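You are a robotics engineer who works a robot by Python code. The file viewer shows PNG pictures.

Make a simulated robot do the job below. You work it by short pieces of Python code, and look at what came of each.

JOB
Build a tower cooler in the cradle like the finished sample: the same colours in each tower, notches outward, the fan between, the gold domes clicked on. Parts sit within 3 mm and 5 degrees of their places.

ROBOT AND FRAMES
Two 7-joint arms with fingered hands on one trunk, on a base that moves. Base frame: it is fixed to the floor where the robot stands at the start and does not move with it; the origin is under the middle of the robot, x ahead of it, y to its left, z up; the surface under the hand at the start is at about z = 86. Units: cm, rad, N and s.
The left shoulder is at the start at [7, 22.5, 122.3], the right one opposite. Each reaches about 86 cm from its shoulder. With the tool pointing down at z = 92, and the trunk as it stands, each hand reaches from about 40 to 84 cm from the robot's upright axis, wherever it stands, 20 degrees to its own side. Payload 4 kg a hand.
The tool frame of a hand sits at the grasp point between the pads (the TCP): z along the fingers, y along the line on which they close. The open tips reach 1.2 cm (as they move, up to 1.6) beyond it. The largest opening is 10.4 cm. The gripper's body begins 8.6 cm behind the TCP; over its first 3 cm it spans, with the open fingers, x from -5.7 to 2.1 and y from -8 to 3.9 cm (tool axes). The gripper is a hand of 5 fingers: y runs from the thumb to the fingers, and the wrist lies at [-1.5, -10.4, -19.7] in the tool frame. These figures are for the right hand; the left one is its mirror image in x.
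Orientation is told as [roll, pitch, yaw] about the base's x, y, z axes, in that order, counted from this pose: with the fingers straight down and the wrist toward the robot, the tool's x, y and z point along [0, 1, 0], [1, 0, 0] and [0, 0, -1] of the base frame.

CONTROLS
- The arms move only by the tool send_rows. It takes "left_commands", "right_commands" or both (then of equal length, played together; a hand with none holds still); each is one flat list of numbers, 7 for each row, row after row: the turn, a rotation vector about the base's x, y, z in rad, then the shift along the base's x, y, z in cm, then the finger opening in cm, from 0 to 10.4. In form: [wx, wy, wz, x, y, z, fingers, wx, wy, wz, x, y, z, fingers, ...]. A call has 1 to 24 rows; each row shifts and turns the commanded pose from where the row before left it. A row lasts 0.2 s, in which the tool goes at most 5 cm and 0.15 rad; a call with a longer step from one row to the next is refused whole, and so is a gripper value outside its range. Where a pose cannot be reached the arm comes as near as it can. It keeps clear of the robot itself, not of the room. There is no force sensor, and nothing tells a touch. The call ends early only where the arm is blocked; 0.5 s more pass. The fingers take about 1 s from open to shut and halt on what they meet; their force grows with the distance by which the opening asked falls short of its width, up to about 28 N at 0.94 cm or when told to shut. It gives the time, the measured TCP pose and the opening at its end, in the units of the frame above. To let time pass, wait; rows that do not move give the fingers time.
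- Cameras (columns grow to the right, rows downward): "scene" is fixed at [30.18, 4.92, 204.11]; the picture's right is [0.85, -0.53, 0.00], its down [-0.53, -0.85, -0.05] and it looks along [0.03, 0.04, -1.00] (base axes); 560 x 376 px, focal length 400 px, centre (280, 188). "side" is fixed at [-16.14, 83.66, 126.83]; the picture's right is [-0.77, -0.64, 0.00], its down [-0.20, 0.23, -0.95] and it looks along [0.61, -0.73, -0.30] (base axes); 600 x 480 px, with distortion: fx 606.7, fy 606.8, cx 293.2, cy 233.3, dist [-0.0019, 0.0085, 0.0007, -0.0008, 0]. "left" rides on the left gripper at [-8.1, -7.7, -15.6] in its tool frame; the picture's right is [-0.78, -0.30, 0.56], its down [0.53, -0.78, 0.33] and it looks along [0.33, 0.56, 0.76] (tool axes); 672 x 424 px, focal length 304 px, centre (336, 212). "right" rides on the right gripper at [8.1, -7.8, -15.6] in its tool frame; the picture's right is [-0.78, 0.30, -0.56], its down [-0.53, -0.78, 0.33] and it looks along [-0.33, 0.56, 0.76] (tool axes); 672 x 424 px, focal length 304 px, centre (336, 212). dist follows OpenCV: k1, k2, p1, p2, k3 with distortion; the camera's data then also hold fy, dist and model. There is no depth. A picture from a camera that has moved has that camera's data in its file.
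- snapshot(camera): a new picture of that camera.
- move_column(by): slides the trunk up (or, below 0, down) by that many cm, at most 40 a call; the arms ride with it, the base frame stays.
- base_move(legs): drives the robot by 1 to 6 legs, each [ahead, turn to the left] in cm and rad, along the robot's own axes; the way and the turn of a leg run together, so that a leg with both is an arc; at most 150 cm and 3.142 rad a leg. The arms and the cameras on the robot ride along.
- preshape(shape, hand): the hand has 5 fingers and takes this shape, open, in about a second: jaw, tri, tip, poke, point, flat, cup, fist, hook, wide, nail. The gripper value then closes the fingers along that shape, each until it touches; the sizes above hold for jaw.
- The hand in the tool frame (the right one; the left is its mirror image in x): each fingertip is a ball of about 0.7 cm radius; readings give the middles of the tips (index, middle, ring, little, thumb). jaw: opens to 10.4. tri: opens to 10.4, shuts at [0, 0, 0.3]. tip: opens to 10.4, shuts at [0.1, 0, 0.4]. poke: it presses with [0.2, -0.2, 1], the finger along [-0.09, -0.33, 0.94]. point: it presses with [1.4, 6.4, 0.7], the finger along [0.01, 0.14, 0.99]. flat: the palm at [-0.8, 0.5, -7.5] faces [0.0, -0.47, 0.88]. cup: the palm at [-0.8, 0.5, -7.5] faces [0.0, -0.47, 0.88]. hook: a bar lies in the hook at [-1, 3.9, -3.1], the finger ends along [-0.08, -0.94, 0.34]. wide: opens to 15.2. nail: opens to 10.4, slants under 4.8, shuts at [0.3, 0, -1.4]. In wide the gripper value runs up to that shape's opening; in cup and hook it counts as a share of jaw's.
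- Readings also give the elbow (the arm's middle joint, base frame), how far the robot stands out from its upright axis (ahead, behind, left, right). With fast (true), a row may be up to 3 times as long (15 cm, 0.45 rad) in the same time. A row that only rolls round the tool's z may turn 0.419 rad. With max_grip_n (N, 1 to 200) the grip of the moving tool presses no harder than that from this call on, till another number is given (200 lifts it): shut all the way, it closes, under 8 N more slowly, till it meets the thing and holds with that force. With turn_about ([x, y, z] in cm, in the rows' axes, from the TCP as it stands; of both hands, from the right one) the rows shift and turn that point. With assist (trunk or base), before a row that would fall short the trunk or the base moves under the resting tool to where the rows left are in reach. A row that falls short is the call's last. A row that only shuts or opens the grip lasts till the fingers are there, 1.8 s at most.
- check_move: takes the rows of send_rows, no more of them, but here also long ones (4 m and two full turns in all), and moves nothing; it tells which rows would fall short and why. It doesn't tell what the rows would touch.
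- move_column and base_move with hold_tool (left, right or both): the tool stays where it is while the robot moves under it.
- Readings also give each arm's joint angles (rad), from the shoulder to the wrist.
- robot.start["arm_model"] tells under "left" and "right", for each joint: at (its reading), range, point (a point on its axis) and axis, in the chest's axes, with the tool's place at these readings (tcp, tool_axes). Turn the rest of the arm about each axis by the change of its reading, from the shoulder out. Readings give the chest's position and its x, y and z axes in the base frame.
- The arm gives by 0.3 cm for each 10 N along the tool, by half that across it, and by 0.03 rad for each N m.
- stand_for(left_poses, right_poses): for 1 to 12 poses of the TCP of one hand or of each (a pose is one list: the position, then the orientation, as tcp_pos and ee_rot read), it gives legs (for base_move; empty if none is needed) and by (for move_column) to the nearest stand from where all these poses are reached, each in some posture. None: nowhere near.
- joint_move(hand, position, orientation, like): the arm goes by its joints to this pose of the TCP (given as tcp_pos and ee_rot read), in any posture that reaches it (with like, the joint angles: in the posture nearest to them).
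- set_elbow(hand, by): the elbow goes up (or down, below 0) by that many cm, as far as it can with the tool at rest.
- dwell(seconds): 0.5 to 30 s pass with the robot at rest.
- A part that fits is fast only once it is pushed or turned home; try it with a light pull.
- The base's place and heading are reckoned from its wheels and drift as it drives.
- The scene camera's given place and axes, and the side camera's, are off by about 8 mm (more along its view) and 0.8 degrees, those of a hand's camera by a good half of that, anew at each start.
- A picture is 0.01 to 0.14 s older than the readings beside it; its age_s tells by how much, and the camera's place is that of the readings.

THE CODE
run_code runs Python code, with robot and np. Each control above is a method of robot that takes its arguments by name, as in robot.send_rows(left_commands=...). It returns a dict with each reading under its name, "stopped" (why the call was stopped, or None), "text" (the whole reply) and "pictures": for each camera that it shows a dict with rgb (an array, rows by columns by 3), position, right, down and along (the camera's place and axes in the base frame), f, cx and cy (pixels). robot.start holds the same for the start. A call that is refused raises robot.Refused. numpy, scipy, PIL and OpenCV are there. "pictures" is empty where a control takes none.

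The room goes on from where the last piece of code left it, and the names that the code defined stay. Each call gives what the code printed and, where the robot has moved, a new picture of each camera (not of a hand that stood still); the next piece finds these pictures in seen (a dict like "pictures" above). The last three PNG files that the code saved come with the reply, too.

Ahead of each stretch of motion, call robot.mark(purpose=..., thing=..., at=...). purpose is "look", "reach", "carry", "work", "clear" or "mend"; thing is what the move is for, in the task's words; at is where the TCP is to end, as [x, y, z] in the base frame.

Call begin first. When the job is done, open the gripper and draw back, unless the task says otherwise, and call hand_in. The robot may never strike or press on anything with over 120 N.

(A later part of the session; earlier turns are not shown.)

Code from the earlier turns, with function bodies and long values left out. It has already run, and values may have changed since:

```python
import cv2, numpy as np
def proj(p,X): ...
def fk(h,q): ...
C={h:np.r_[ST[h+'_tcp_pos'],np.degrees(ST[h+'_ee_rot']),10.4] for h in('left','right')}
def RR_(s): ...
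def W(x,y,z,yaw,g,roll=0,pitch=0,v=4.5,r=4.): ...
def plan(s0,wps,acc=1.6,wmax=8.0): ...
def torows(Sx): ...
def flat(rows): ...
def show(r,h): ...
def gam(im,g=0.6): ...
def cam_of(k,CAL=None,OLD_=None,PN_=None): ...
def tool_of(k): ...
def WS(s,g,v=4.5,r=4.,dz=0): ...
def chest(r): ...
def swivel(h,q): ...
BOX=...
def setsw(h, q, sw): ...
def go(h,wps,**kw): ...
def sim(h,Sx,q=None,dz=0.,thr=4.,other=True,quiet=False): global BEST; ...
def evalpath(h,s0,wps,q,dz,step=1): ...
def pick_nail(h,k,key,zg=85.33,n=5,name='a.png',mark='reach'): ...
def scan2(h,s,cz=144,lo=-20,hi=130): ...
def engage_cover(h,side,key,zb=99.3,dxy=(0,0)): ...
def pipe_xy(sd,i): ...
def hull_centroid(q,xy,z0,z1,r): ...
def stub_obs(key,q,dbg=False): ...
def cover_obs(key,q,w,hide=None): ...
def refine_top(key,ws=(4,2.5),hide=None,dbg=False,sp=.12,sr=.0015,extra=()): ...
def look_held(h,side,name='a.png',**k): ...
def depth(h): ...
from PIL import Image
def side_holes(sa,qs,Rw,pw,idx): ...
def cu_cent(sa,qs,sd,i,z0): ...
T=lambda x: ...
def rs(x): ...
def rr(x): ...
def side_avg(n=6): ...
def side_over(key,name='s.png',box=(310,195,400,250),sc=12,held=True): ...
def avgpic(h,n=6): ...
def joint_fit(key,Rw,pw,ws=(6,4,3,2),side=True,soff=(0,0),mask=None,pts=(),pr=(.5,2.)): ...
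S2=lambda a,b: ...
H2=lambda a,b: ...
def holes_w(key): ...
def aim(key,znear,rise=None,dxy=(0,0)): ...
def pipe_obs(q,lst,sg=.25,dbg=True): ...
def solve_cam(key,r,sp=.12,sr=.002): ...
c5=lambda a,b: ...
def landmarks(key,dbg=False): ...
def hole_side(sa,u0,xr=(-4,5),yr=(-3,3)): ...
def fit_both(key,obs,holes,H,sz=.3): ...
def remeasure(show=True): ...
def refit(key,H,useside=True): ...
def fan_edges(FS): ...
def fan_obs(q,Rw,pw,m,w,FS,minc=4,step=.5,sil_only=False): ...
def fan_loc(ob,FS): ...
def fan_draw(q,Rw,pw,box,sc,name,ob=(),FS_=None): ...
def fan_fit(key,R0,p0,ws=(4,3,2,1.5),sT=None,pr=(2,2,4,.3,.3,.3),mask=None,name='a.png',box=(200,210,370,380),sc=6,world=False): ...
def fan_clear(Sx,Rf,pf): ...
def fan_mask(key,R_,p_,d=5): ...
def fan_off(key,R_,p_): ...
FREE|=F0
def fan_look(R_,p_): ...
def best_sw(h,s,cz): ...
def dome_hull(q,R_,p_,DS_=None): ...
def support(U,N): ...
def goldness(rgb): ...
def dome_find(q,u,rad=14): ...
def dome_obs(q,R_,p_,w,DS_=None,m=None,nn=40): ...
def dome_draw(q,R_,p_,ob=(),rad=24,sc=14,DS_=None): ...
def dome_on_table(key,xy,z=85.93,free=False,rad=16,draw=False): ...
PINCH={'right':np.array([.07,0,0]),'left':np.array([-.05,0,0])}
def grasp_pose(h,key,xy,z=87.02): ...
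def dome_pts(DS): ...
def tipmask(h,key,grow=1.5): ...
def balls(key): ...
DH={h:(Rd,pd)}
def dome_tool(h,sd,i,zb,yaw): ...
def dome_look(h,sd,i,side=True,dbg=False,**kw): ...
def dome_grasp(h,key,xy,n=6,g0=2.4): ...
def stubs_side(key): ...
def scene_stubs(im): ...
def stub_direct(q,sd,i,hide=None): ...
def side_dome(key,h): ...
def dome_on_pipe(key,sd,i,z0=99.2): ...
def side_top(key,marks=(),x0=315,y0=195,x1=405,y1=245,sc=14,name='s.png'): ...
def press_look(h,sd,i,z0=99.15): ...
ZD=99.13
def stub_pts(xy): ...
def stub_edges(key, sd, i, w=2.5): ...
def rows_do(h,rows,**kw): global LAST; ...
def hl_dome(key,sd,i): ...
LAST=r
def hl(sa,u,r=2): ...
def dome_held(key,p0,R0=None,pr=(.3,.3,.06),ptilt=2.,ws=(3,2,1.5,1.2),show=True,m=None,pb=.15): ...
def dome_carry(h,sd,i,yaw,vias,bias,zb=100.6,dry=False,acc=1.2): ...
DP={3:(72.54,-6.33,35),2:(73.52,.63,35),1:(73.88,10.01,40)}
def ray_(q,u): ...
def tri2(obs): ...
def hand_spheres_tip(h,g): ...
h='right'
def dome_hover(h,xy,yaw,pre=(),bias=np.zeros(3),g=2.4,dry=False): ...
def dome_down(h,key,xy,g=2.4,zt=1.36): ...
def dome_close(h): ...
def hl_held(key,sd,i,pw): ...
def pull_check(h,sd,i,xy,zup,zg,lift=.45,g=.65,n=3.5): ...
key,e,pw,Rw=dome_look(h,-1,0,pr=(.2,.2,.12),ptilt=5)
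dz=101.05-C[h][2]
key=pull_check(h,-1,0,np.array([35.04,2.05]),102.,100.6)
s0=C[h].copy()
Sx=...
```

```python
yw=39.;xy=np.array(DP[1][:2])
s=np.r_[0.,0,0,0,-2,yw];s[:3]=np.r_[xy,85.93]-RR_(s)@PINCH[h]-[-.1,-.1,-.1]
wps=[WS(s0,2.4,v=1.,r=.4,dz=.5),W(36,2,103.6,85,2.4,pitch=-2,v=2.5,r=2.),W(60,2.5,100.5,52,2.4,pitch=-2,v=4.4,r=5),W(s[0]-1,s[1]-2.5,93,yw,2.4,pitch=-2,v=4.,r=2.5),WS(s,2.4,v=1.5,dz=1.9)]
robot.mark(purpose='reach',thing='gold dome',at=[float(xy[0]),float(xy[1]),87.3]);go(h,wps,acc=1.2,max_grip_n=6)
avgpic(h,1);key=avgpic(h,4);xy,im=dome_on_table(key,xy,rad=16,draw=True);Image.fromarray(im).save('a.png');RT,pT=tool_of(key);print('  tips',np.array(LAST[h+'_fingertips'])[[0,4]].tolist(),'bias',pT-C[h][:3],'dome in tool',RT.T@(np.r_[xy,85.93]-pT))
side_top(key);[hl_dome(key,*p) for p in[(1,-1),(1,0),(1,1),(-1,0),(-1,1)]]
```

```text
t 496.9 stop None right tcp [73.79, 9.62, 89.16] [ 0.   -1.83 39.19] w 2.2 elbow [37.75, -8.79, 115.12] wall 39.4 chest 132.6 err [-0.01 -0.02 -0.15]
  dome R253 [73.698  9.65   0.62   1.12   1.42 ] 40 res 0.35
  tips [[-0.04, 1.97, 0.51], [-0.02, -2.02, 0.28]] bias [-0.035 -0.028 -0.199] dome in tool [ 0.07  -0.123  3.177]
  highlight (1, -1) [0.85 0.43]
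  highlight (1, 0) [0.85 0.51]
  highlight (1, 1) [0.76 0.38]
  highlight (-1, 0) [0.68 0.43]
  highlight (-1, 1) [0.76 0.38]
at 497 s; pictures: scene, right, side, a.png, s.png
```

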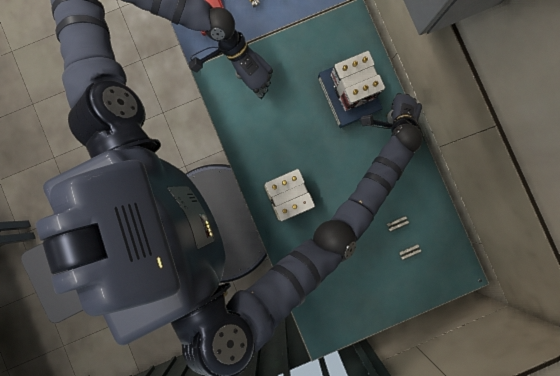

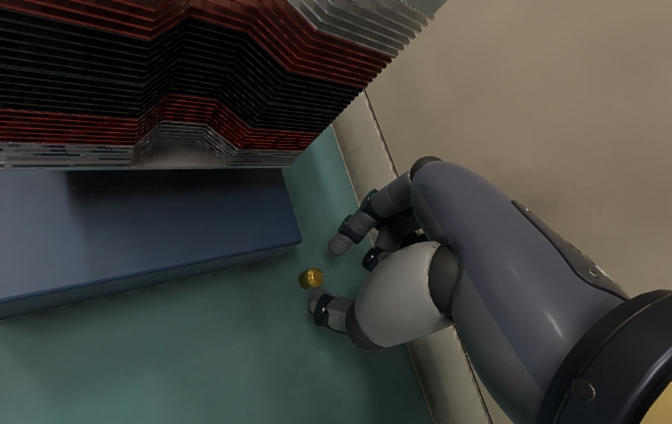

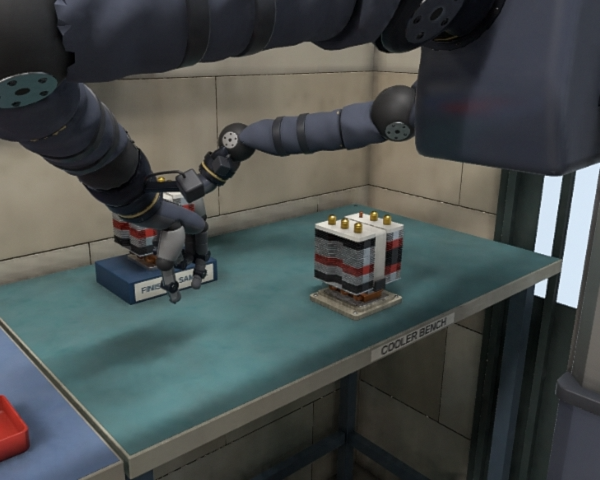

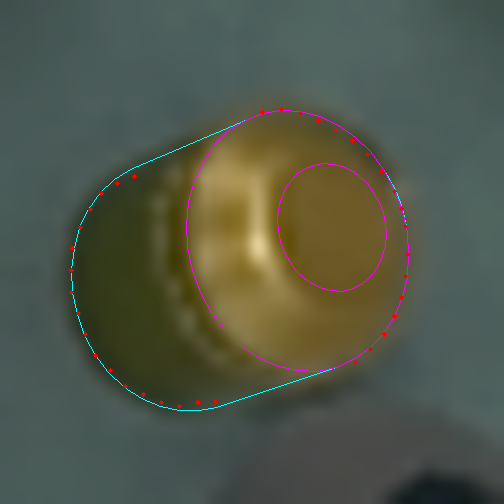

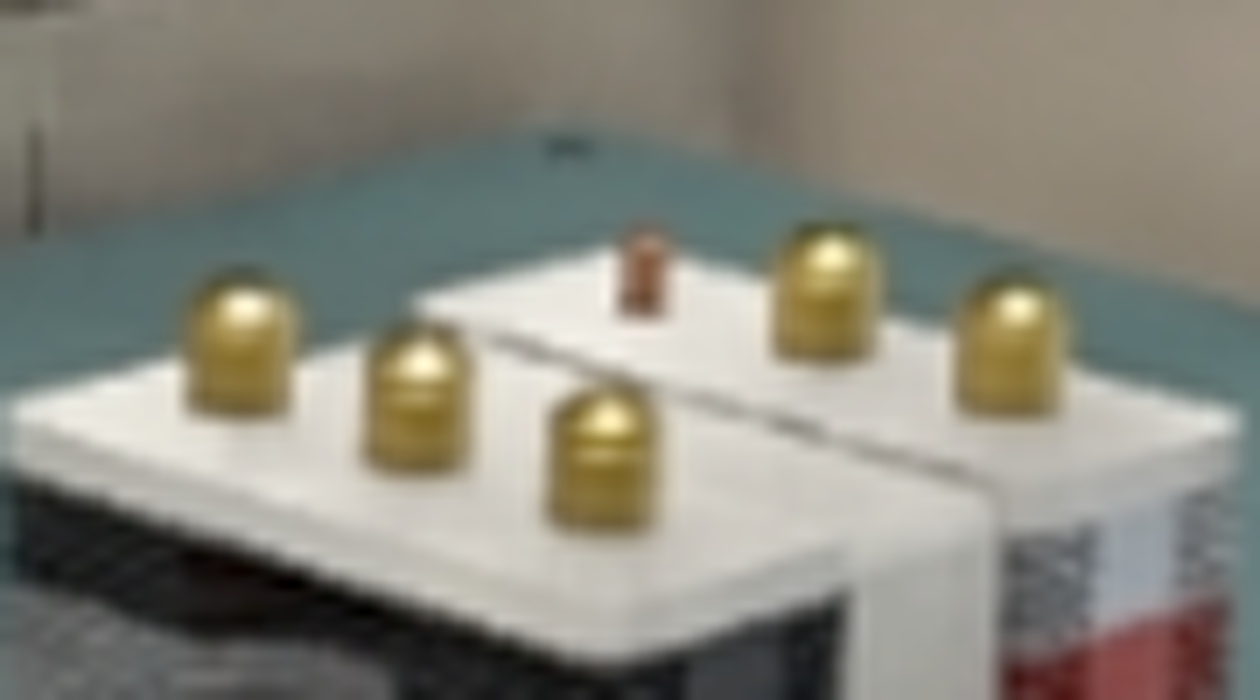

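```python
key,xy,e=dome_down(h,key,xy,zt=1.36)
if abs(e[0]-.06)<.17 and abs(e[1])<.25 and 1.28<e[2]<1.52: k2=dome_close(h)
```

```text
t 498.1 stop None right tcp [73.81, 9.5, 87.46] [-0.06 -1.95 39.19] w 2.2 elbow [38.06, -8.64, 115.86] wall 39.6 chest 132.42 err [ 0.09 -0.08 -0.03]
  dome R255 [73.61   9.808  0.62   1.12   1.42 ] 40 res 0.66
  dome in tool [0.158 0.011 1.374] tcp [73.665  9.649 87.303] tips [[-0.04, 1.97, 0.51], [-0.02, -2.02, 0.28]]
 t 499.4 stop None right tcp [73.7, 9.49, 87.36] [ 0.   -1.83 39.19] w 0.8 elbow [38.06, -8.64, 115.86] wall 39.6 chest 132.42 err [-0.02 -0.09 -0.13]
  tips [[0.09, 1.02, 0.49], [0.01, -1.31, 0.3]]
  dome held: n 29 res 0.13 bottom [ 0.215 -0.124  1.342] up [ 0.01   0.037 -0.999] edge -0.02
  tcp [73.612  9.664 87.272] lean in world [-0.1  0.5]
at 499 s; pictures: scene, right, side, a.png, b.png
```

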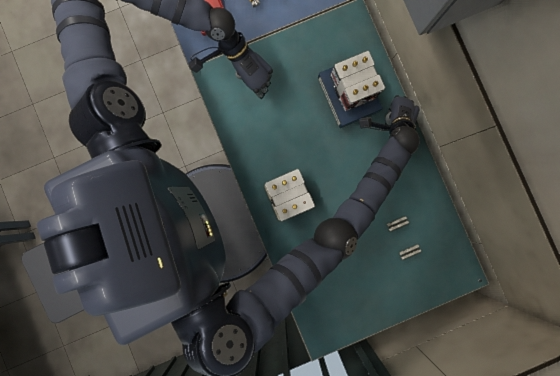

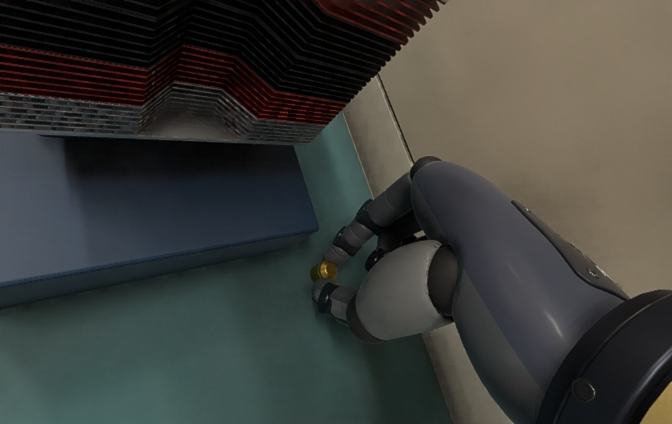

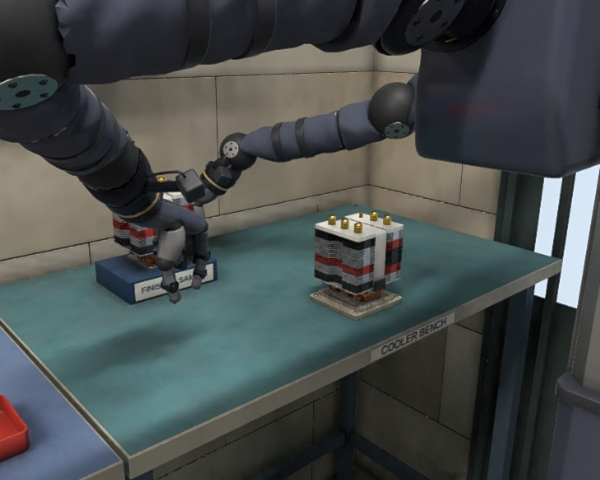

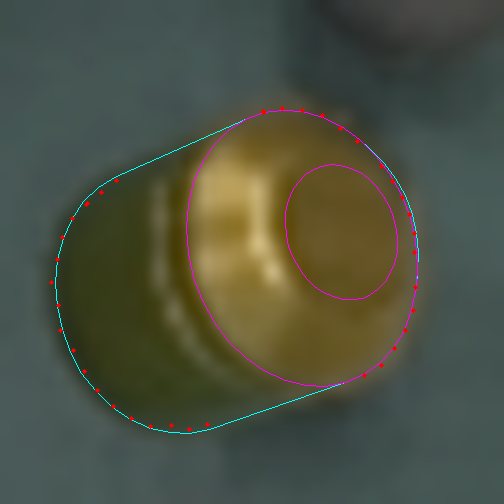

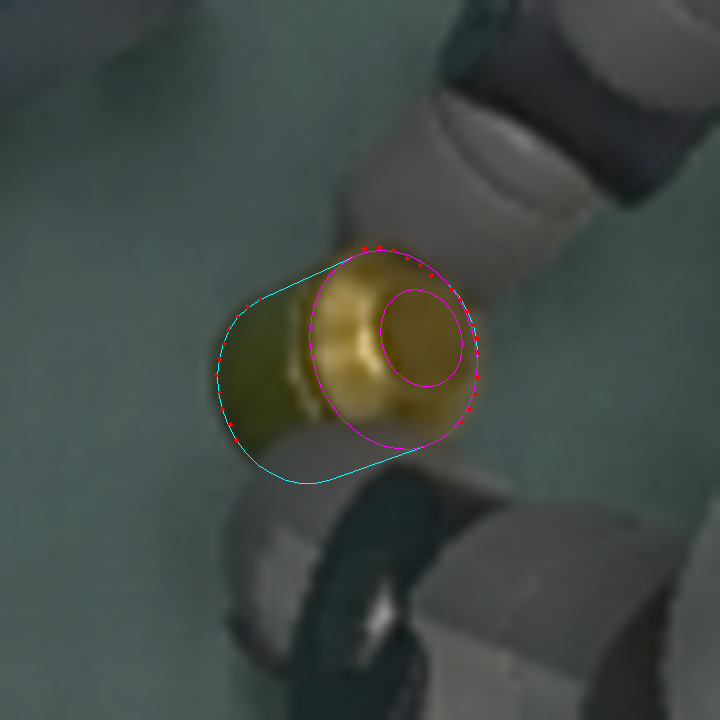

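```python
vias=[(70.5,5.5,95,42.),(47,1.8,104.3,77.)]
dome_carry(h,-1,-1,85.,vias,np.array([.0,0.,-.1]),zb=100.55,dry=True)
assert all(v[0]>1.5 for k,v in BEST.items() if k[0] in('bwall','sample','ped','torso'))
dome_carry(h,-1,-1,85.,vias,np.array([.0,0.,-.1]),zb=100.55)
avgpic(h,1);key,e,pw,Rw=dome_look(h,-1,-1,pr=(.2,.2,.06),ptilt=4);o=stub_edges(key,-1,-1);hl_held(key,-1,-1,pw);Rw1,pw1,im=dome_on_pipe(key,-1,0,z0=ZD)
```

```text
sim right 16 rows ikerr 0.001 sw 66 elbow [ 23. -36. 115.] q2 0.85 near limits {} {'table/hand': (0.7, 1), 'ped/hand': (2.2, 2), 'bwall/hand': (2.4, 1), 'bwall/palm': (2.2, 1), 'ribs/elbow': (-0.1, 16), 'cooler/hand': (0.7, 16), 'plates/hand': (1.8, 16), 'rwall/elbow': (3.2, 15)}
   {'wall': -0.15, 'torso': 13.01, 'j4': 0.24, 'j6': 0.79, 'j2': -0.07, 'obs': 4.14, 'err': 0.0, 'jo': 1.49}
[[ 73.7   9.6  87.5  39. ]
 [ 73.7   9.6  88.2  39. ]
 [ 73.5   9.3  90.   39.2]
 [ 72.3   7.8  92.1  40.3]
 [ 70.4   6.1  94.4  42.4]
 [ 67.6   5.1  96.1  46.3]
 [ 64.2   4.5  97.5  51.4]
 [ 60.4   3.9  99.   57.1]
 [ 56.5   3.3 100.5  62.8]
 [ 52.7   2.7 102.   68.4]
 [ 49.3   2.2 103.3  73.5]
 [ 46.    1.9 104.1  77.6]
 [ 42.5   1.7 104.2  81. ]
 [ 39.5   1.7 104.2  83.6]
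 [ 38.    1.7 103.5  84.9]
 [ 38.    1.7 102.6  85. ]
 [ 38.    1.7 102.   85. ]]
  sim right 16 rows ikerr 0.001 sw 66 elbow [ 23. -36. 115.] q2 0.85 near limits {} {'table/hand': (0.7, 1), 'ped/hand': (2.2, 2), 'bwall/hand': (2.4, 1), 'bwall/palm': (2.2, 1), 'ribs/elbow': (-0.1, 16), 'cooler/hand': (0.7, 16), 'plates/hand': (1.8, 16), 'rwall/elbow': (3.2, 15)}
   {'wall': -0.15, 'torso': 13.01, 'j4': 0.24, 'j6': 0.79, 'j2': -0.07, 'obs': 4.14, 'err': 0.0, 'jo': 1.49}
Traceback (most recent call last):
  File "code295", line 4, in <module>
    dome_carry(h,-1,-1,85.,vias,np.array([.0,0.,-.1]),zb=100.55)
    ~~~~~~~~~~^^^^^^^^^^^^^^^^^^^^^^^^^^^^^^^^^^^^^^^^^^^^^^^^^^
  File "code263", line 18, in dome_carry
    assert m['wall']>3
           ^^^^^^^^^^^
AssertionError
at 499 s; pictures: none, as the robot has not moved
```

```python
q0=np.array(LAST[h+'_joint angles']); print(swivel(h,q0),q0)
def carry_wps(h,sd,i,yaw,vias,bias,zb=100.55):
    g=C[h][6];sT=dome_tool(h,sd,i,zb,yaw);sT[:3]-=bias;s0=C[h].copy();v0=s0.copy();v0[2]+=2.5
    vs=[np.r_[v[:3],s0[3],s0[4],v[3]] for v in vias];v2=sT.copy();v2[2]+=2.2
    return [WS(v0,g,v=2.,r=1.5)]+[WS(v,g,v=4.3,r=4) for v in vs]+[WS(v2,g,v=4.,r=1.3),WS(sT,g,v=.8)]
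for yaw in(50.,65.,85.,100.,115.):
  for vias in([(70.5,5.5,95,42.),(47,1.8,104.3,yaw-8)],[(70.5,4,93,42.),(55,0,95,yaw-10),(46,1,103.5,yaw-3)],[(70.5,4,94,42.),(58,4,98,yaw),(46,4,104,yaw)]):
    q_,m,n=evalpath(h,C[h],carry_wps(h,-1,-1,yaw,vias,np.zeros(3)),q0,0);print(yaw,len(vias),'sw %.0f'%swivel(h,q_),m,n)
```

```text
47.379572729858936 [ 1.007 -0.093 -0.977  0.461  1.066 -0.686 -0.468]
50.0 2 sw 64 {'wall': -0.77, 'torso': 9.18, 'j4': 0.04, 'j6': 0.74, 'j2': -0.07, 'obs': 4.14, 'err': 0.0, 'jo': 1.55} 15
50.0 3 sw 64 {'wall': -0.67, 'torso': 9.18, 'j4': 0.04, 'j6': 0.76, 'j2': -0.07, 'obs': 4.14, 'err': 0.0, 'jo': 1.55} 16
50.0 3 sw 64 {'wall': -0.66, 'torso': 9.18, 'j4': 0.04, 'j6': 0.74, 'j2': -0.07, 'obs': 4.14, 'err': 0.0, 'jo': 1.55} 16
65.0 2 sw 66 {'wall': -1.12, 'torso': 10.3, 'j4': 0.12, 'j6': 0.82, 'j2': -0.07, 'obs': 4.14, 'err': 0.0, 'jo': 1.55} 15
65.0 3 sw 66 {'wall': -1.07, 'torso': 10.3, 'j4': 0.12, 'j6': 0.84, 'j2': -0.07, 'obs': 4.14, 'err': 0.0, 'jo': 1.55} 16
65.0 3 sw 66 {'wall': -1.01, 'torso': 10.3, 'j4': 0.12, 'j6': 0.81, 'j2': -0.07, 'obs': 4.14, 'err': 0.0, 'jo': 1.55} 16
85.0 2 sw 66 {'wall': -0.15, 'torso': 13.01, 'j4': 0.24, 'j6': 0.79, 'j2': -0.07, 'obs': 4.14, 'err': 0.0, 'jo': 1.49} 15
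85.0 3 sw 66 {'wall': -0.11, 'torso': 13.01, 'j4': 0.25, 'j6': 0.79, 'j2': -0.07, 'obs': 4.14, 'err': 0.0, 'jo': 1.45} 16
85.0 3 sw 65 {'wall': 0.0, 'torso': 13.01, 'j4': 0.25, 'j6': 0.75, 'j2': -0.07, 'obs': 4.14, 'err': 0.0, 'jo': 1.43} 18
100.0 2 sw 64 {'wall': 1.41, 'torso': 15.89, 'j4': 0.34, 'j6': 0.69, 'j2': -0.07, 'obs': 4.14, 'err': 0.0, 'jo': 1.32} 16
100.0 3 sw 64 {'wall': 1.47, 'torso': 15.89, 'j4': 0.34, 'j6': 0.67, 'j2': -0.07, 'obs': 4.14, 'err': 0.0, 'jo': 1.3} 18
100.0 3 sw 63 {'wall': 1.63, 'torso': 15.89, 'j4': 0.35, 'j6': 0.62, 'j2': -0.07, 'obs': 4.15, 'err': 0.0, 'jo': 1.31} 19
115.0 2 sw 63 {'wall': 3.42, 'torso': 17.66, 'j4': 0.44, 'j6': 0.56, 'j2': -0.07, 'obs': 4.14, 'err': 0.0, 'jo': 1.2} 17
115.0 3 sw 62 {'wall': 3.53, 'torso': 17.65, 'j4': 0.44, 'j6': 0.52, 'j2': -0.07, 'obs': 4.14, 'err': 0.0, 'jo': 1.2} 20
115.0 3 sw 61 {'wall': 3.75, 'torso': 17.66, 'j4': 0.44, 'j6': 0.47, 'j2': -0.07, 'obs': 4.14, 'err': 0.0, 'jo': 1.22} 21
at 499 s; pictures: none, as the robot has not moved
```

```python
g=C[h][6];s0=C[h].copy();v0=s0.copy();v0[2]+=2.5
sm=np.r_[66.,4.6,97.,0,-2,48.,g]
w1=[WS(v0,g,v=2.,r=1.5),W(71,6,94.5,41,g,pitch=-2,v=4.,r=3),WS(sm,g,v=4.)]
q1,m,n=evalpath(h,s0,w1,q0,0);cp,cR=chest(LAST);el=lambda q:(fk(h,q)[2][3]@cR.T+cp).round(1);print(m,swivel(h,q1),el(q1))
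sT=dome_tool(h,-1,-1,100.55,85.);sT[2]+=.1;v2=sT.copy();v2[2]+=2.2
w2=[W(47,1.8,104.3,77,g,pitch=-2,v=4.3,r=4),WS(v2,g,v=4.,r=1.3),WS(sT,g,v=.8)]
for sw in(35,28,20):
    q2=setsw(h,q1,sw);q3,m,n=evalpath(h,sm,w2,q2,0);print(sw,el(q2),'->',round(swivel(h,q3)),el(q3),m);sim(h,plan(sm,w2),q=q2)
```

```text
{'wall': 14.71, 'torso': 17.61, 'j4': 1.19, 'j6': 1.0, 'j2': -0.07, 'obs': 4.13, 'err': 0.0, 'jo': 1.55} 55.3096159162332 [ 34.3 -22.5 114.3]
35 [ 32.4 -18.3 110. ] -> 46 [ 19.6 -30.3 108. ] {'wall': 4.68, 'torso': 13.01, 'j4': 0.24, 'j6': 0.49, 'j2': 0.22, 'obs': 13.19, 'err': 0.0, 'jo': 1.55}
  sim right 11 rows ikerr 0.001 sw 46 elbow [ 20. -30. 108.] q2 0.64 near limits {} {'cooler/hand': (0.7, 11), 'plates/hand': (1.8, 11)}
28 [ 31.9 -16.5 109. ] -> 38 [ 18.6 -27.6 105.7] {'wall': 7.21, 'torso': 13.01, 'j4': 0.24, 'j6': 0.38, 'j2': 0.17, 'obs': 11.83, 'err': 0.0, 'jo': 1.47}
  sim right 11 rows ikerr 0.001 sw 39 elbow [ 19. -28. 106.] q2 0.54 near limits {} {'cooler/hand': (0.7, 11), 'plates/hand': (1.8, 11)}
20 [ 31.3 -14.2 107.9] -> 31 [ 17.8 -24.8 103.8] {'wall': 9.85, 'torso': 13.01, 'j4': 0.24, 'j6': 0.26, 'j2': 0.09, 'obs': 9.86, 'err': 0.0, 'jo': 1.42}
  sim right 11 rows ikerr 0.001 sw 31 elbow [ 18. -25. 104.] q2 0.44 near limits {} {'cooler/hand': (0.7, 11), 'plates/hand': (1.8, 11)}
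at 499 s; pictures: none, as the robot has not moved
```

```python
robot.mark(purpose='carry',thing='gold dome',at=[float(sT[0]),float(sT[1]),100.5])
go(h,w1,acc=1.2);q1=np.array(LAST[h+'_joint angles']);cp,cR=chest(LAST);print(swivel(h,q1))
by=float(el(setsw(h,q1,28))[2]-el(q1)[2]);print(by)
r=robot.set_elbow(hand=h,by=by);LAST=r;show(r,h);q2=np.array(r[h+'_joint angles']);print(swivel(h,q2),np.array(r[h+'_fingertips'])[[0,4]])
k2=avgpic(h,3);Rd,pd,im=dome_held(k2,DH[h][1],R0=DH[h][0],pr=(.3,.3,.04),ptilt=4);DH[h]=(Rd,pd);Image.fromarray(im).save('a.png')
sT=dome_tool(h,-1,-1,100.55,85.);sT[2]+=.1;v2=sT.copy();v2[2]+=2.2
w2=[W(47,1.8,104.3,77,g,pitch=-2,v=4.3,r=4),WS(v2,g,v=4.,r=1.3),WS(sT,g,v=.8)]
q3,m,n=evalpath(h,C[h],w2,q2,0);print(swivel(h,q3),m)
```

```text
t 501.3 stop None right tcp [65.96, 4.53, 97.05] [-0.06 -2.23 47.78] w 0.77 elbow [34.42, -23.34, 115.06] wall 24.5 chest 132.51 err [-0.04 -0.07  0.05]
57.95955770226188
-6.0
 t 502.4 stop None right tcp [65.95, 4.55, 97.06] [ 0.17 -2.29 47.96] w 0.74 elbow [32.02, -16.62, 108.98] wall 30.8 chest 132.53 err [-0.05 -0.05  0.06]
28.825311095563915 [[ 0.07  0.86  0.43]
 [ 0.06 -1.25  0.31]]
  dome held: n 28 res 0.32 bottom [0.302 0.001 1.341] up [-0.054 -0.026 -0.998] edge -0.01
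39.049779086829304 {'wall': 6.95, 'torso': 12.99, 'j4': 0.24, 'j6': 0.39, 'j2': 0.17, 'obs': 11.91, 'err': 0.0, 'jo': 1.47}
at 502 s; pictures: scene, right, side, a.png
```

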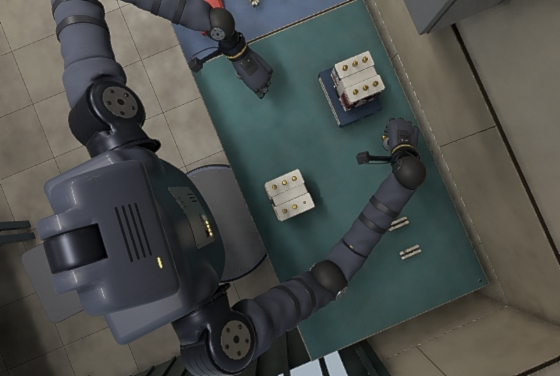

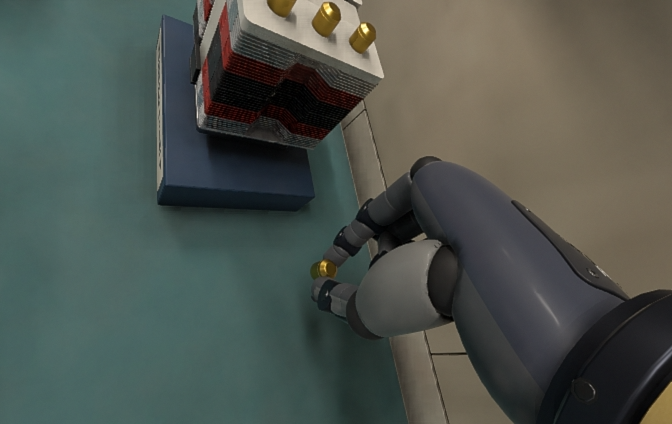

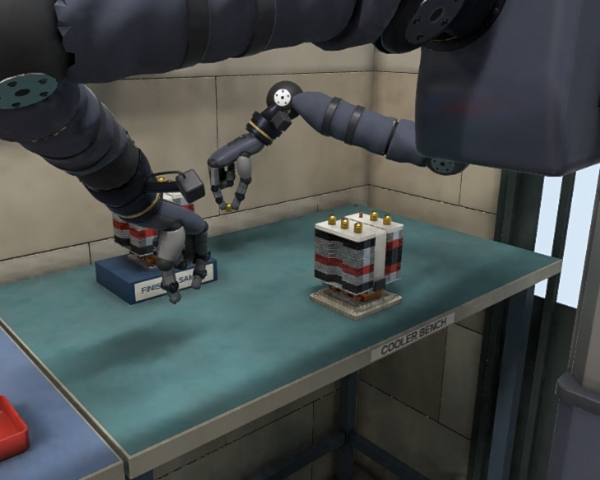

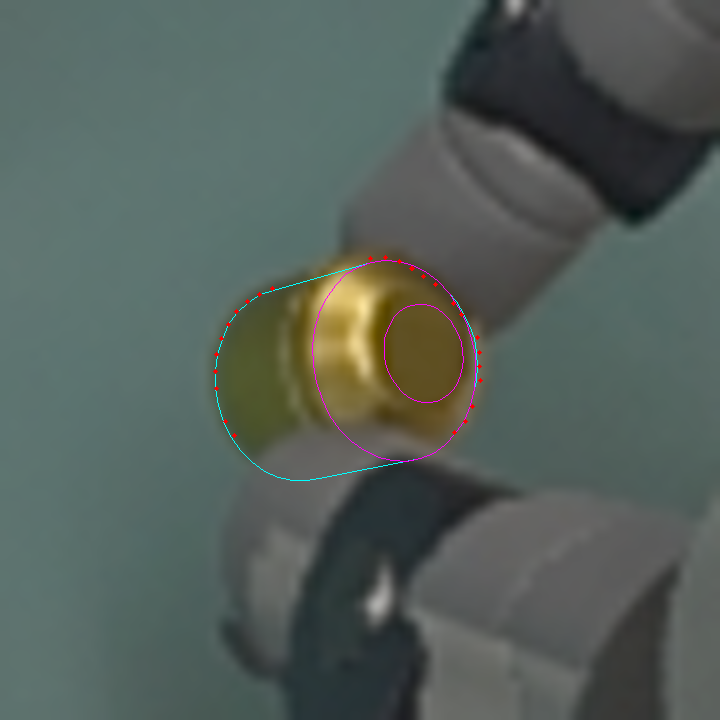

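```python
go(h,w2,acc=1.2);print(np.array(LAST['right_fingertips'])[[0,4]])
avgpic(h,1);key,e,pw,Rw=dome_look(h,-1,-1,pr=(.2,.2,.06),ptilt=4);o=stub_edges(key,-1,-1);hl_held(key,-1,-1,pw);Rw1,pw1,im=dome_on_pipe(key,-1,0,z0=ZD)
```

```text
t 505.1 stop None right tcp [37.94, 1.48, 101.89] [ 0.   -2.06 85.08] w 0.74 elbow [19.02, -29.73, 107.54] wall 15.9 chest 132.51 err [-0.11 -0.05 -0.1 ]
[[ 0.07  0.86  0.43]
 [ 0.06 -1.25  0.31]]
  dome held: n 28 res 0.24 bottom [0.289 0.018 1.348] up [-0.038 -0.024 -0.999] edge 0.05
  top: stubs 0 edges 41 res [] 0.21 PN [ 0.    0.   -0.02] [ 0.04  0.12 -0.02] tool-cmd [-0.16  0.16 -0.11]
  dome need [ 0.147 -0.174] bottom z 100.53 lean [ 1.8 -3.5]
  stub (-1, -1) n 13 px [ 0.45 -0.35  0.83] world [0.026 0.036]
  side highlight [1.33 0.12]
  dome held: n 40 res 0.32 bottom [2.958 0.088 2.704] up [ 0.003  0.022 -1.   ] edge 0.28
  dome off pipe [-0.026  0.068] bottom z 99.17 lean [-0.4 -0.7]
at 505 s; pictures: scene, right, side, a.png, s.png
```

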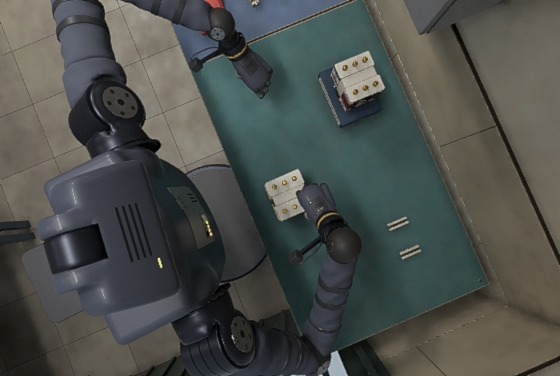

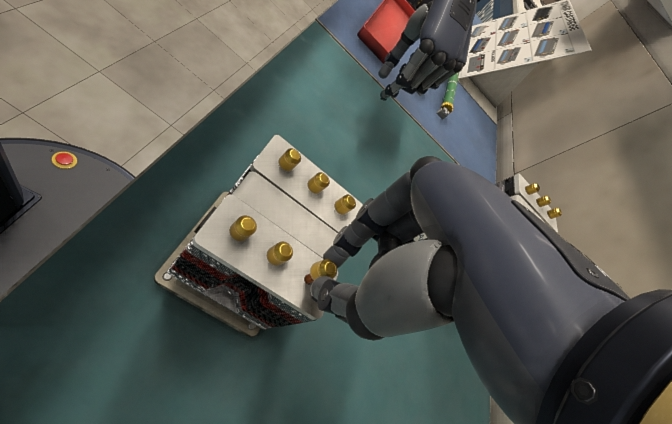

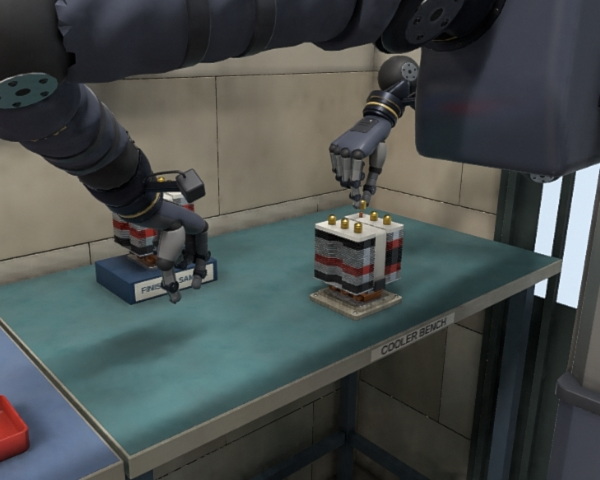

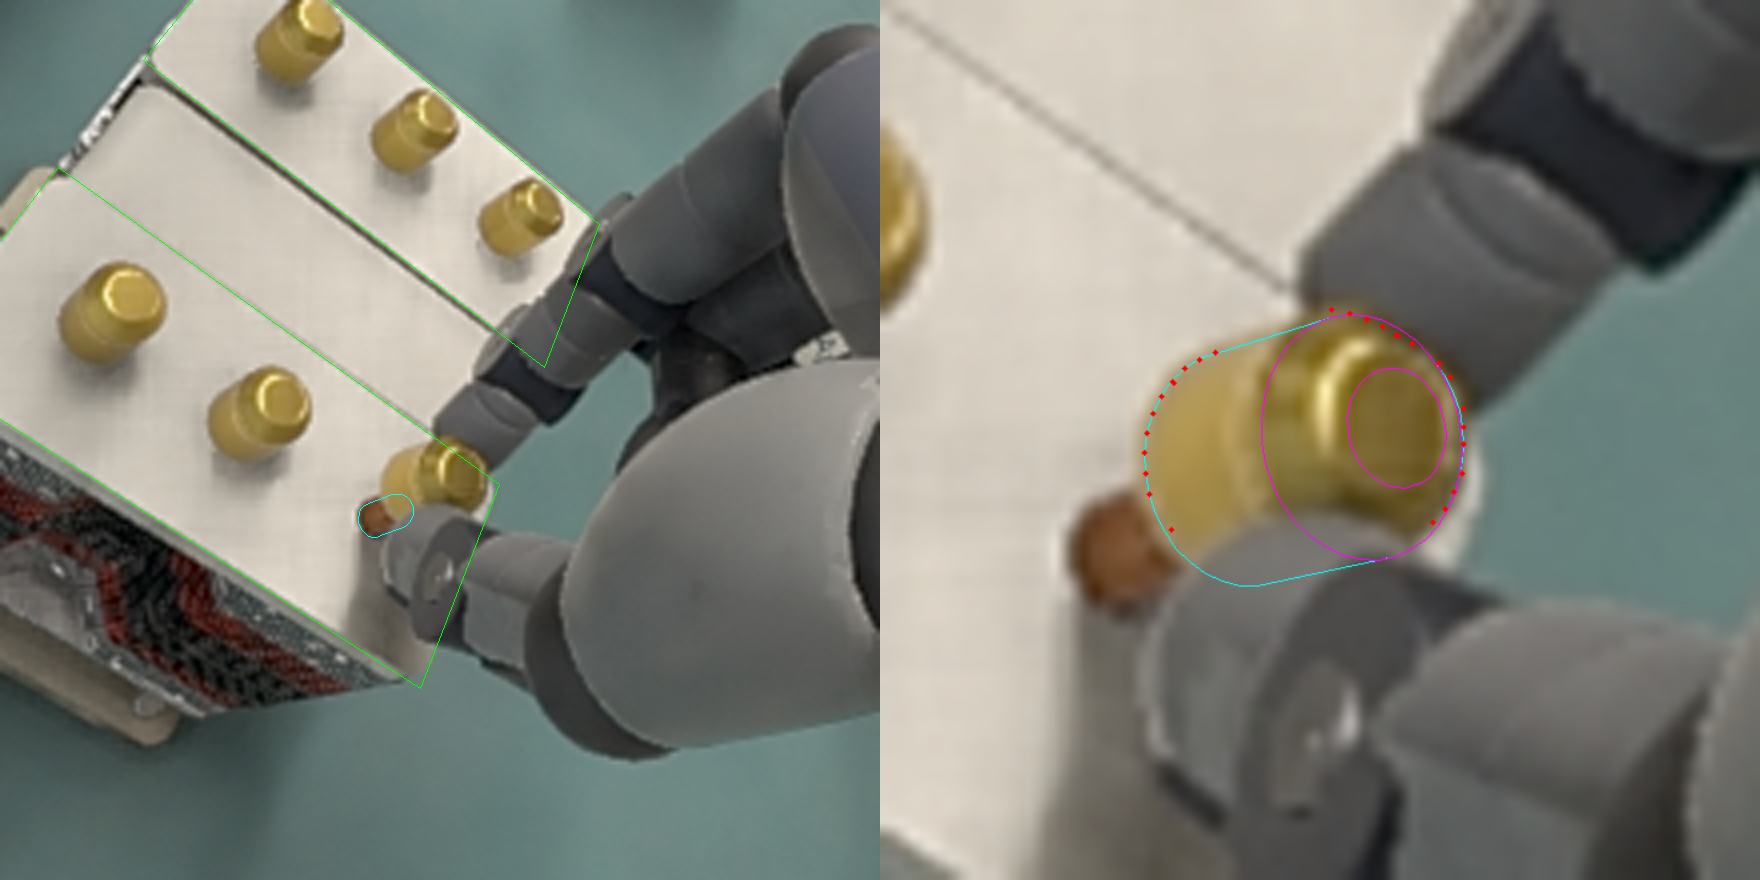

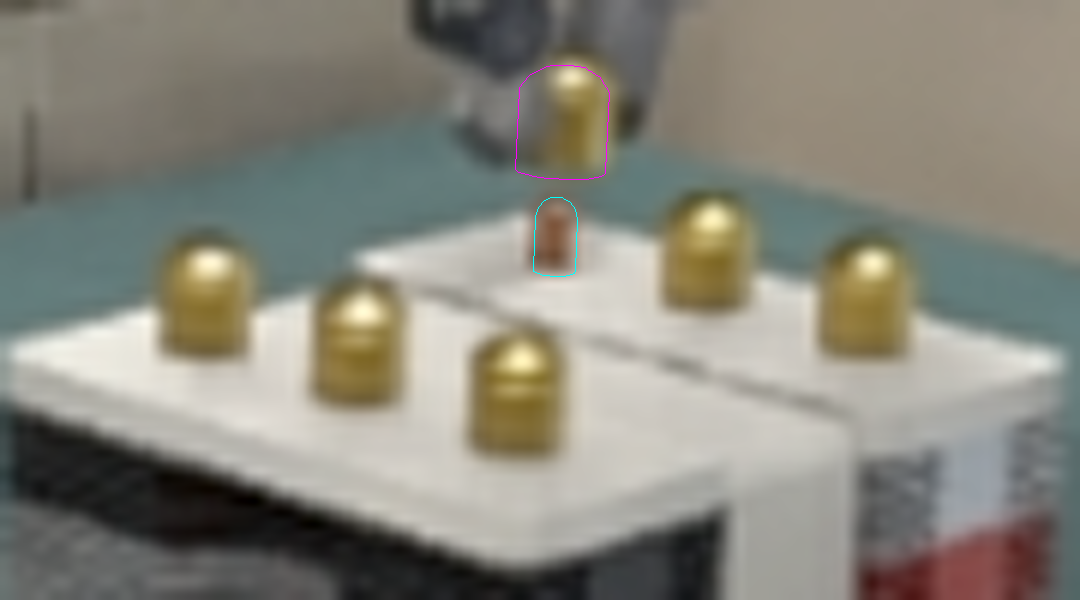

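```python
s=C[h].copy();s[:2]+=[.12,-.09];s1=s.copy();s1[2]-=.2;s[2]-=.9
go(h,[WS(s1,.5,v=.3,r=.08),WS(s,.5,v=.35)],acc=.5);print(np.array(LAST['right_fingertips'])[[0,4]])
avgpic(h,1);key,e,pw,Rw=dome_look(h,-1,-1,pr=(.2,.2,.12),ptilt=5);hl_held(key,-1,-1,pw)
```

```text
t 506.4 stop None right tcp [38.18, 1.34, 100.99] [ 0.   -2.06 85.08] w 0.74 elbow [18.8, -29.93, 107.49] wall 15.7 chest 132.52 err [ 0.01 -0.1  -0.1 ]
[[ 0.17  0.51  0.22]
 [-0.07 -0.65  0.04]]
  dome held: n 10 res 0.32 bottom [0.546 0.137 1.376] up [-0.074 -0.106 -0.992] edge 0.04
  top: stubs 0 edges 42 res [] 0.16 PN [0.   0.01 0.  ] [ 0.    0.27 -0.  ] tool-cmd [ 0.02  0.05 -0.19]
  dome need [ 0.091 -0.114] bottom z 99.53 lean [ 3.5 -8.3]
  side highlight [2.32 1.65]
at 506 s; pictures: scene, right, side, a.png, s.png
```

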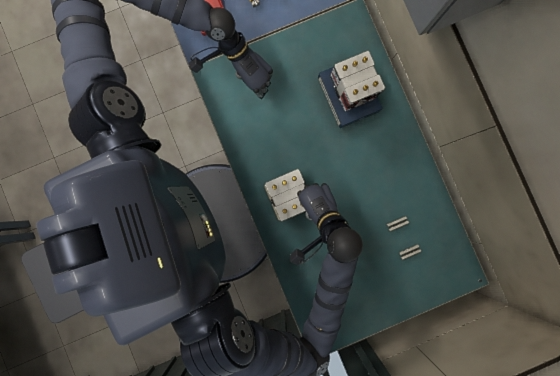

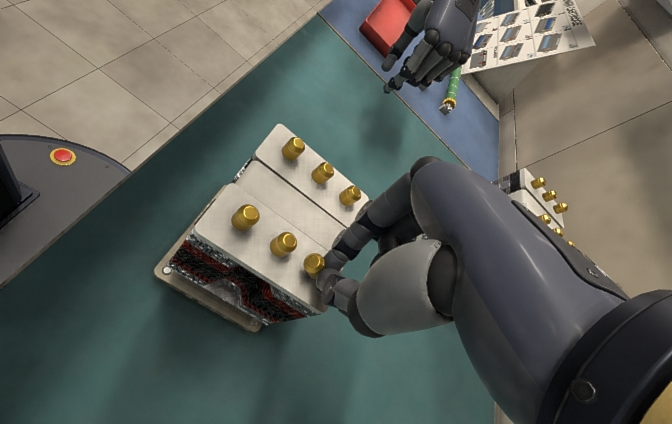

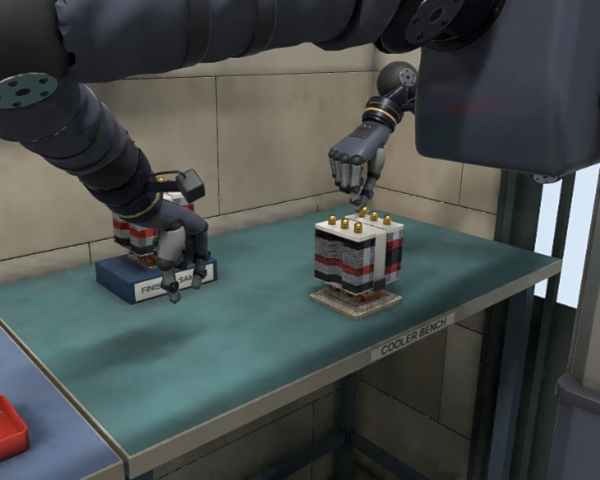

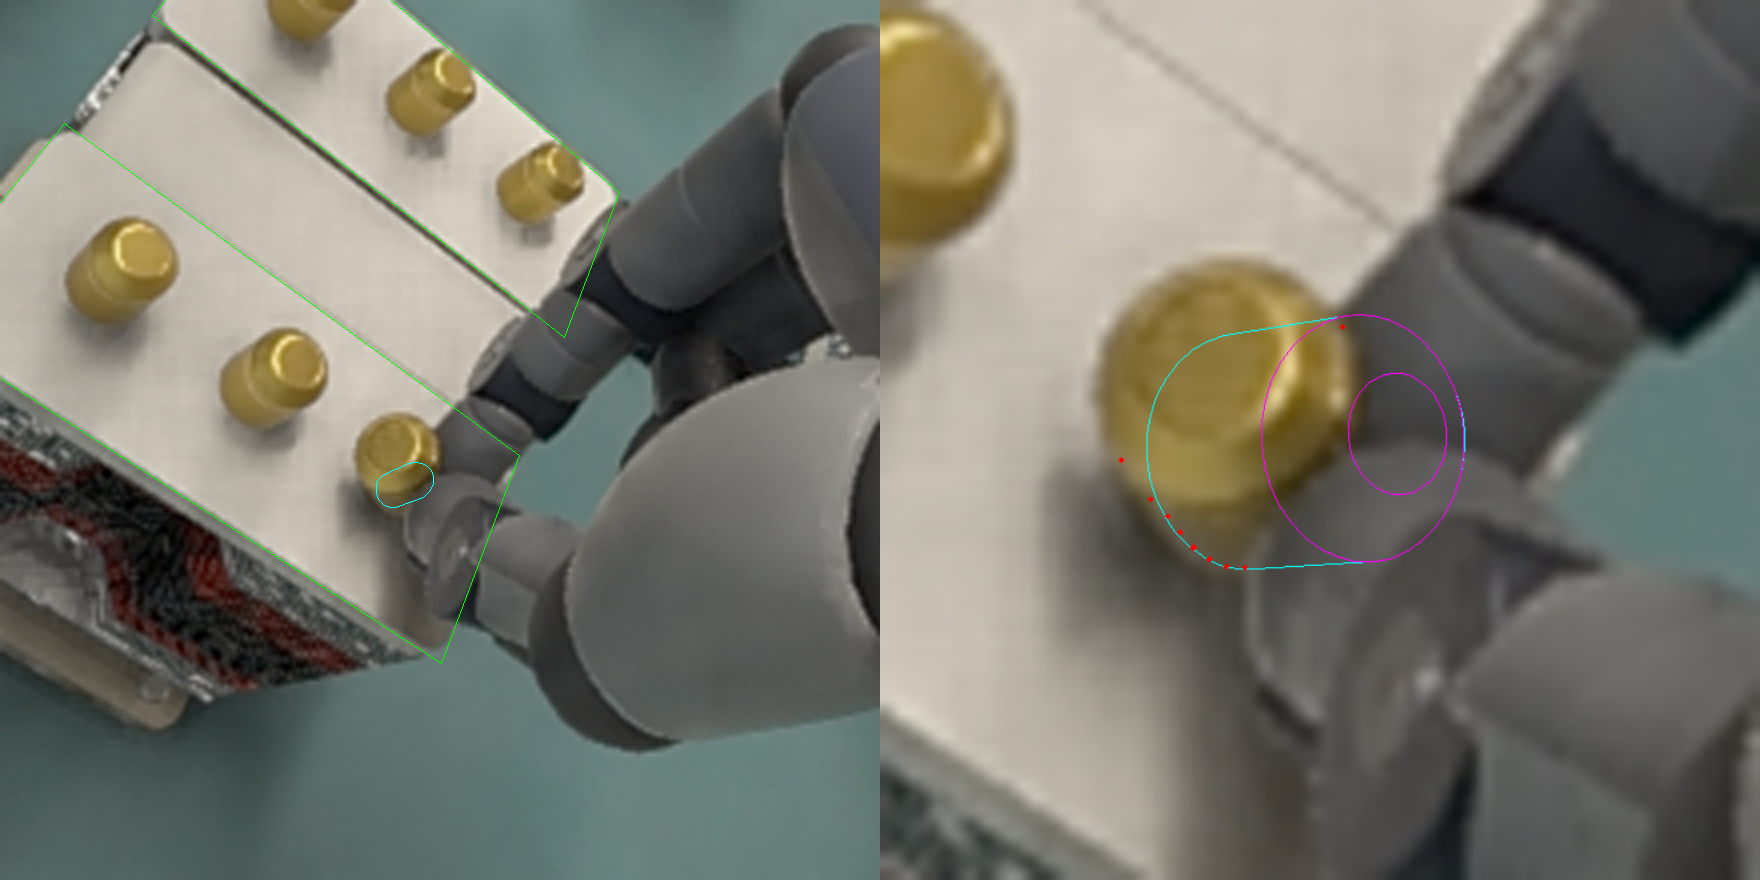

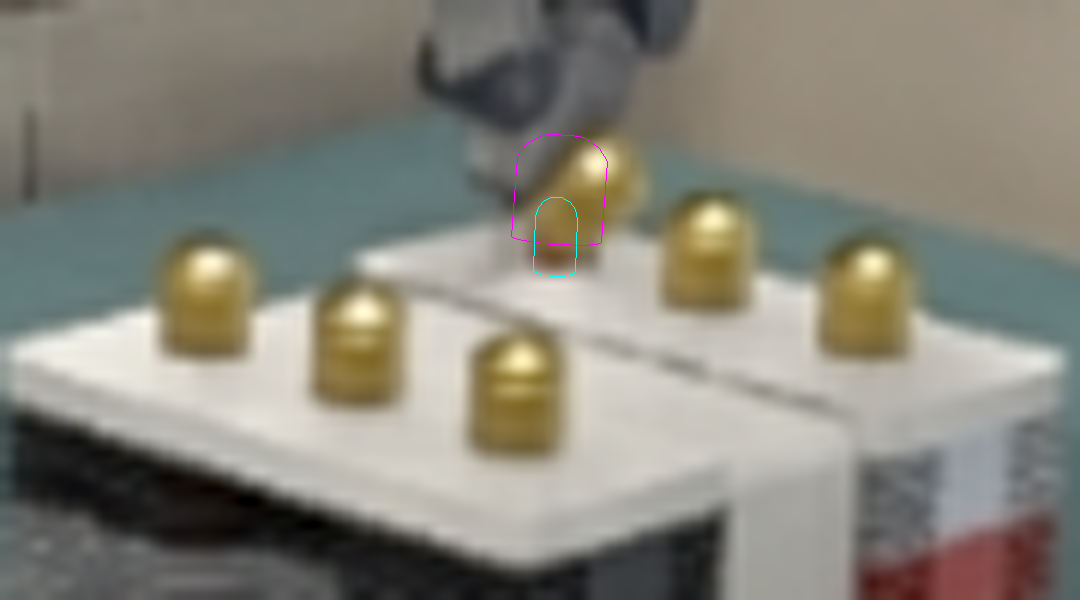

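```python
key=avgpic(h,8);F0=set(FREE);FREE.discard((-1,-1));refine_top(key);FREE.update(F0)
q=cam_of(key);qs=cam_of('s'+key);RT,pT=tool_of(key);print(pT)
A=cv2.resize(gam(q['rgb'],.7)[235:305,280:360],None,fx=14,fy=14,interpolation=cv2.INTER_LANCZOS4);Image.fromarray(A).save('a.png')
sa=side_avg(16).round().astype(np.uint8);B=cv2.resize(gam(sa,.75)[195:228,345:385],None,fx=28,fy=28,interpolation=cv2.INTER_LANCZOS4);Image.fromarray(B).save('s.png')
kl=avgpic('left',4);ql=cam_of(kl);print(proj(ql,np.r_[pipe_xy(-1,-1),100.3]))
sc_=np.mean([robot.snapshot(camera='scene')['pictures']['scene']['rgb'].astype(float) for _ in range(8)],0).round().astype(np.uint8);Image.fromarray(cv2.resize(gam(sc_,.7)[175:230,270:330],None,fx=16,fy=16,interpolation=cv2.INTER_LANCZOS4)).save('b.png')
```

```text
top: stubs 0 edges 42 res [] 0.16 PN [0.   0.01 0.  ] [ 0.    0.27 -0.  ] tool-cmd [ 0.02  0.05 -0.19]
[ 38.187   1.493 100.897]
[[314.599 -82.393]]
at 506 s; pictures: a.png, s.png, b.png
```

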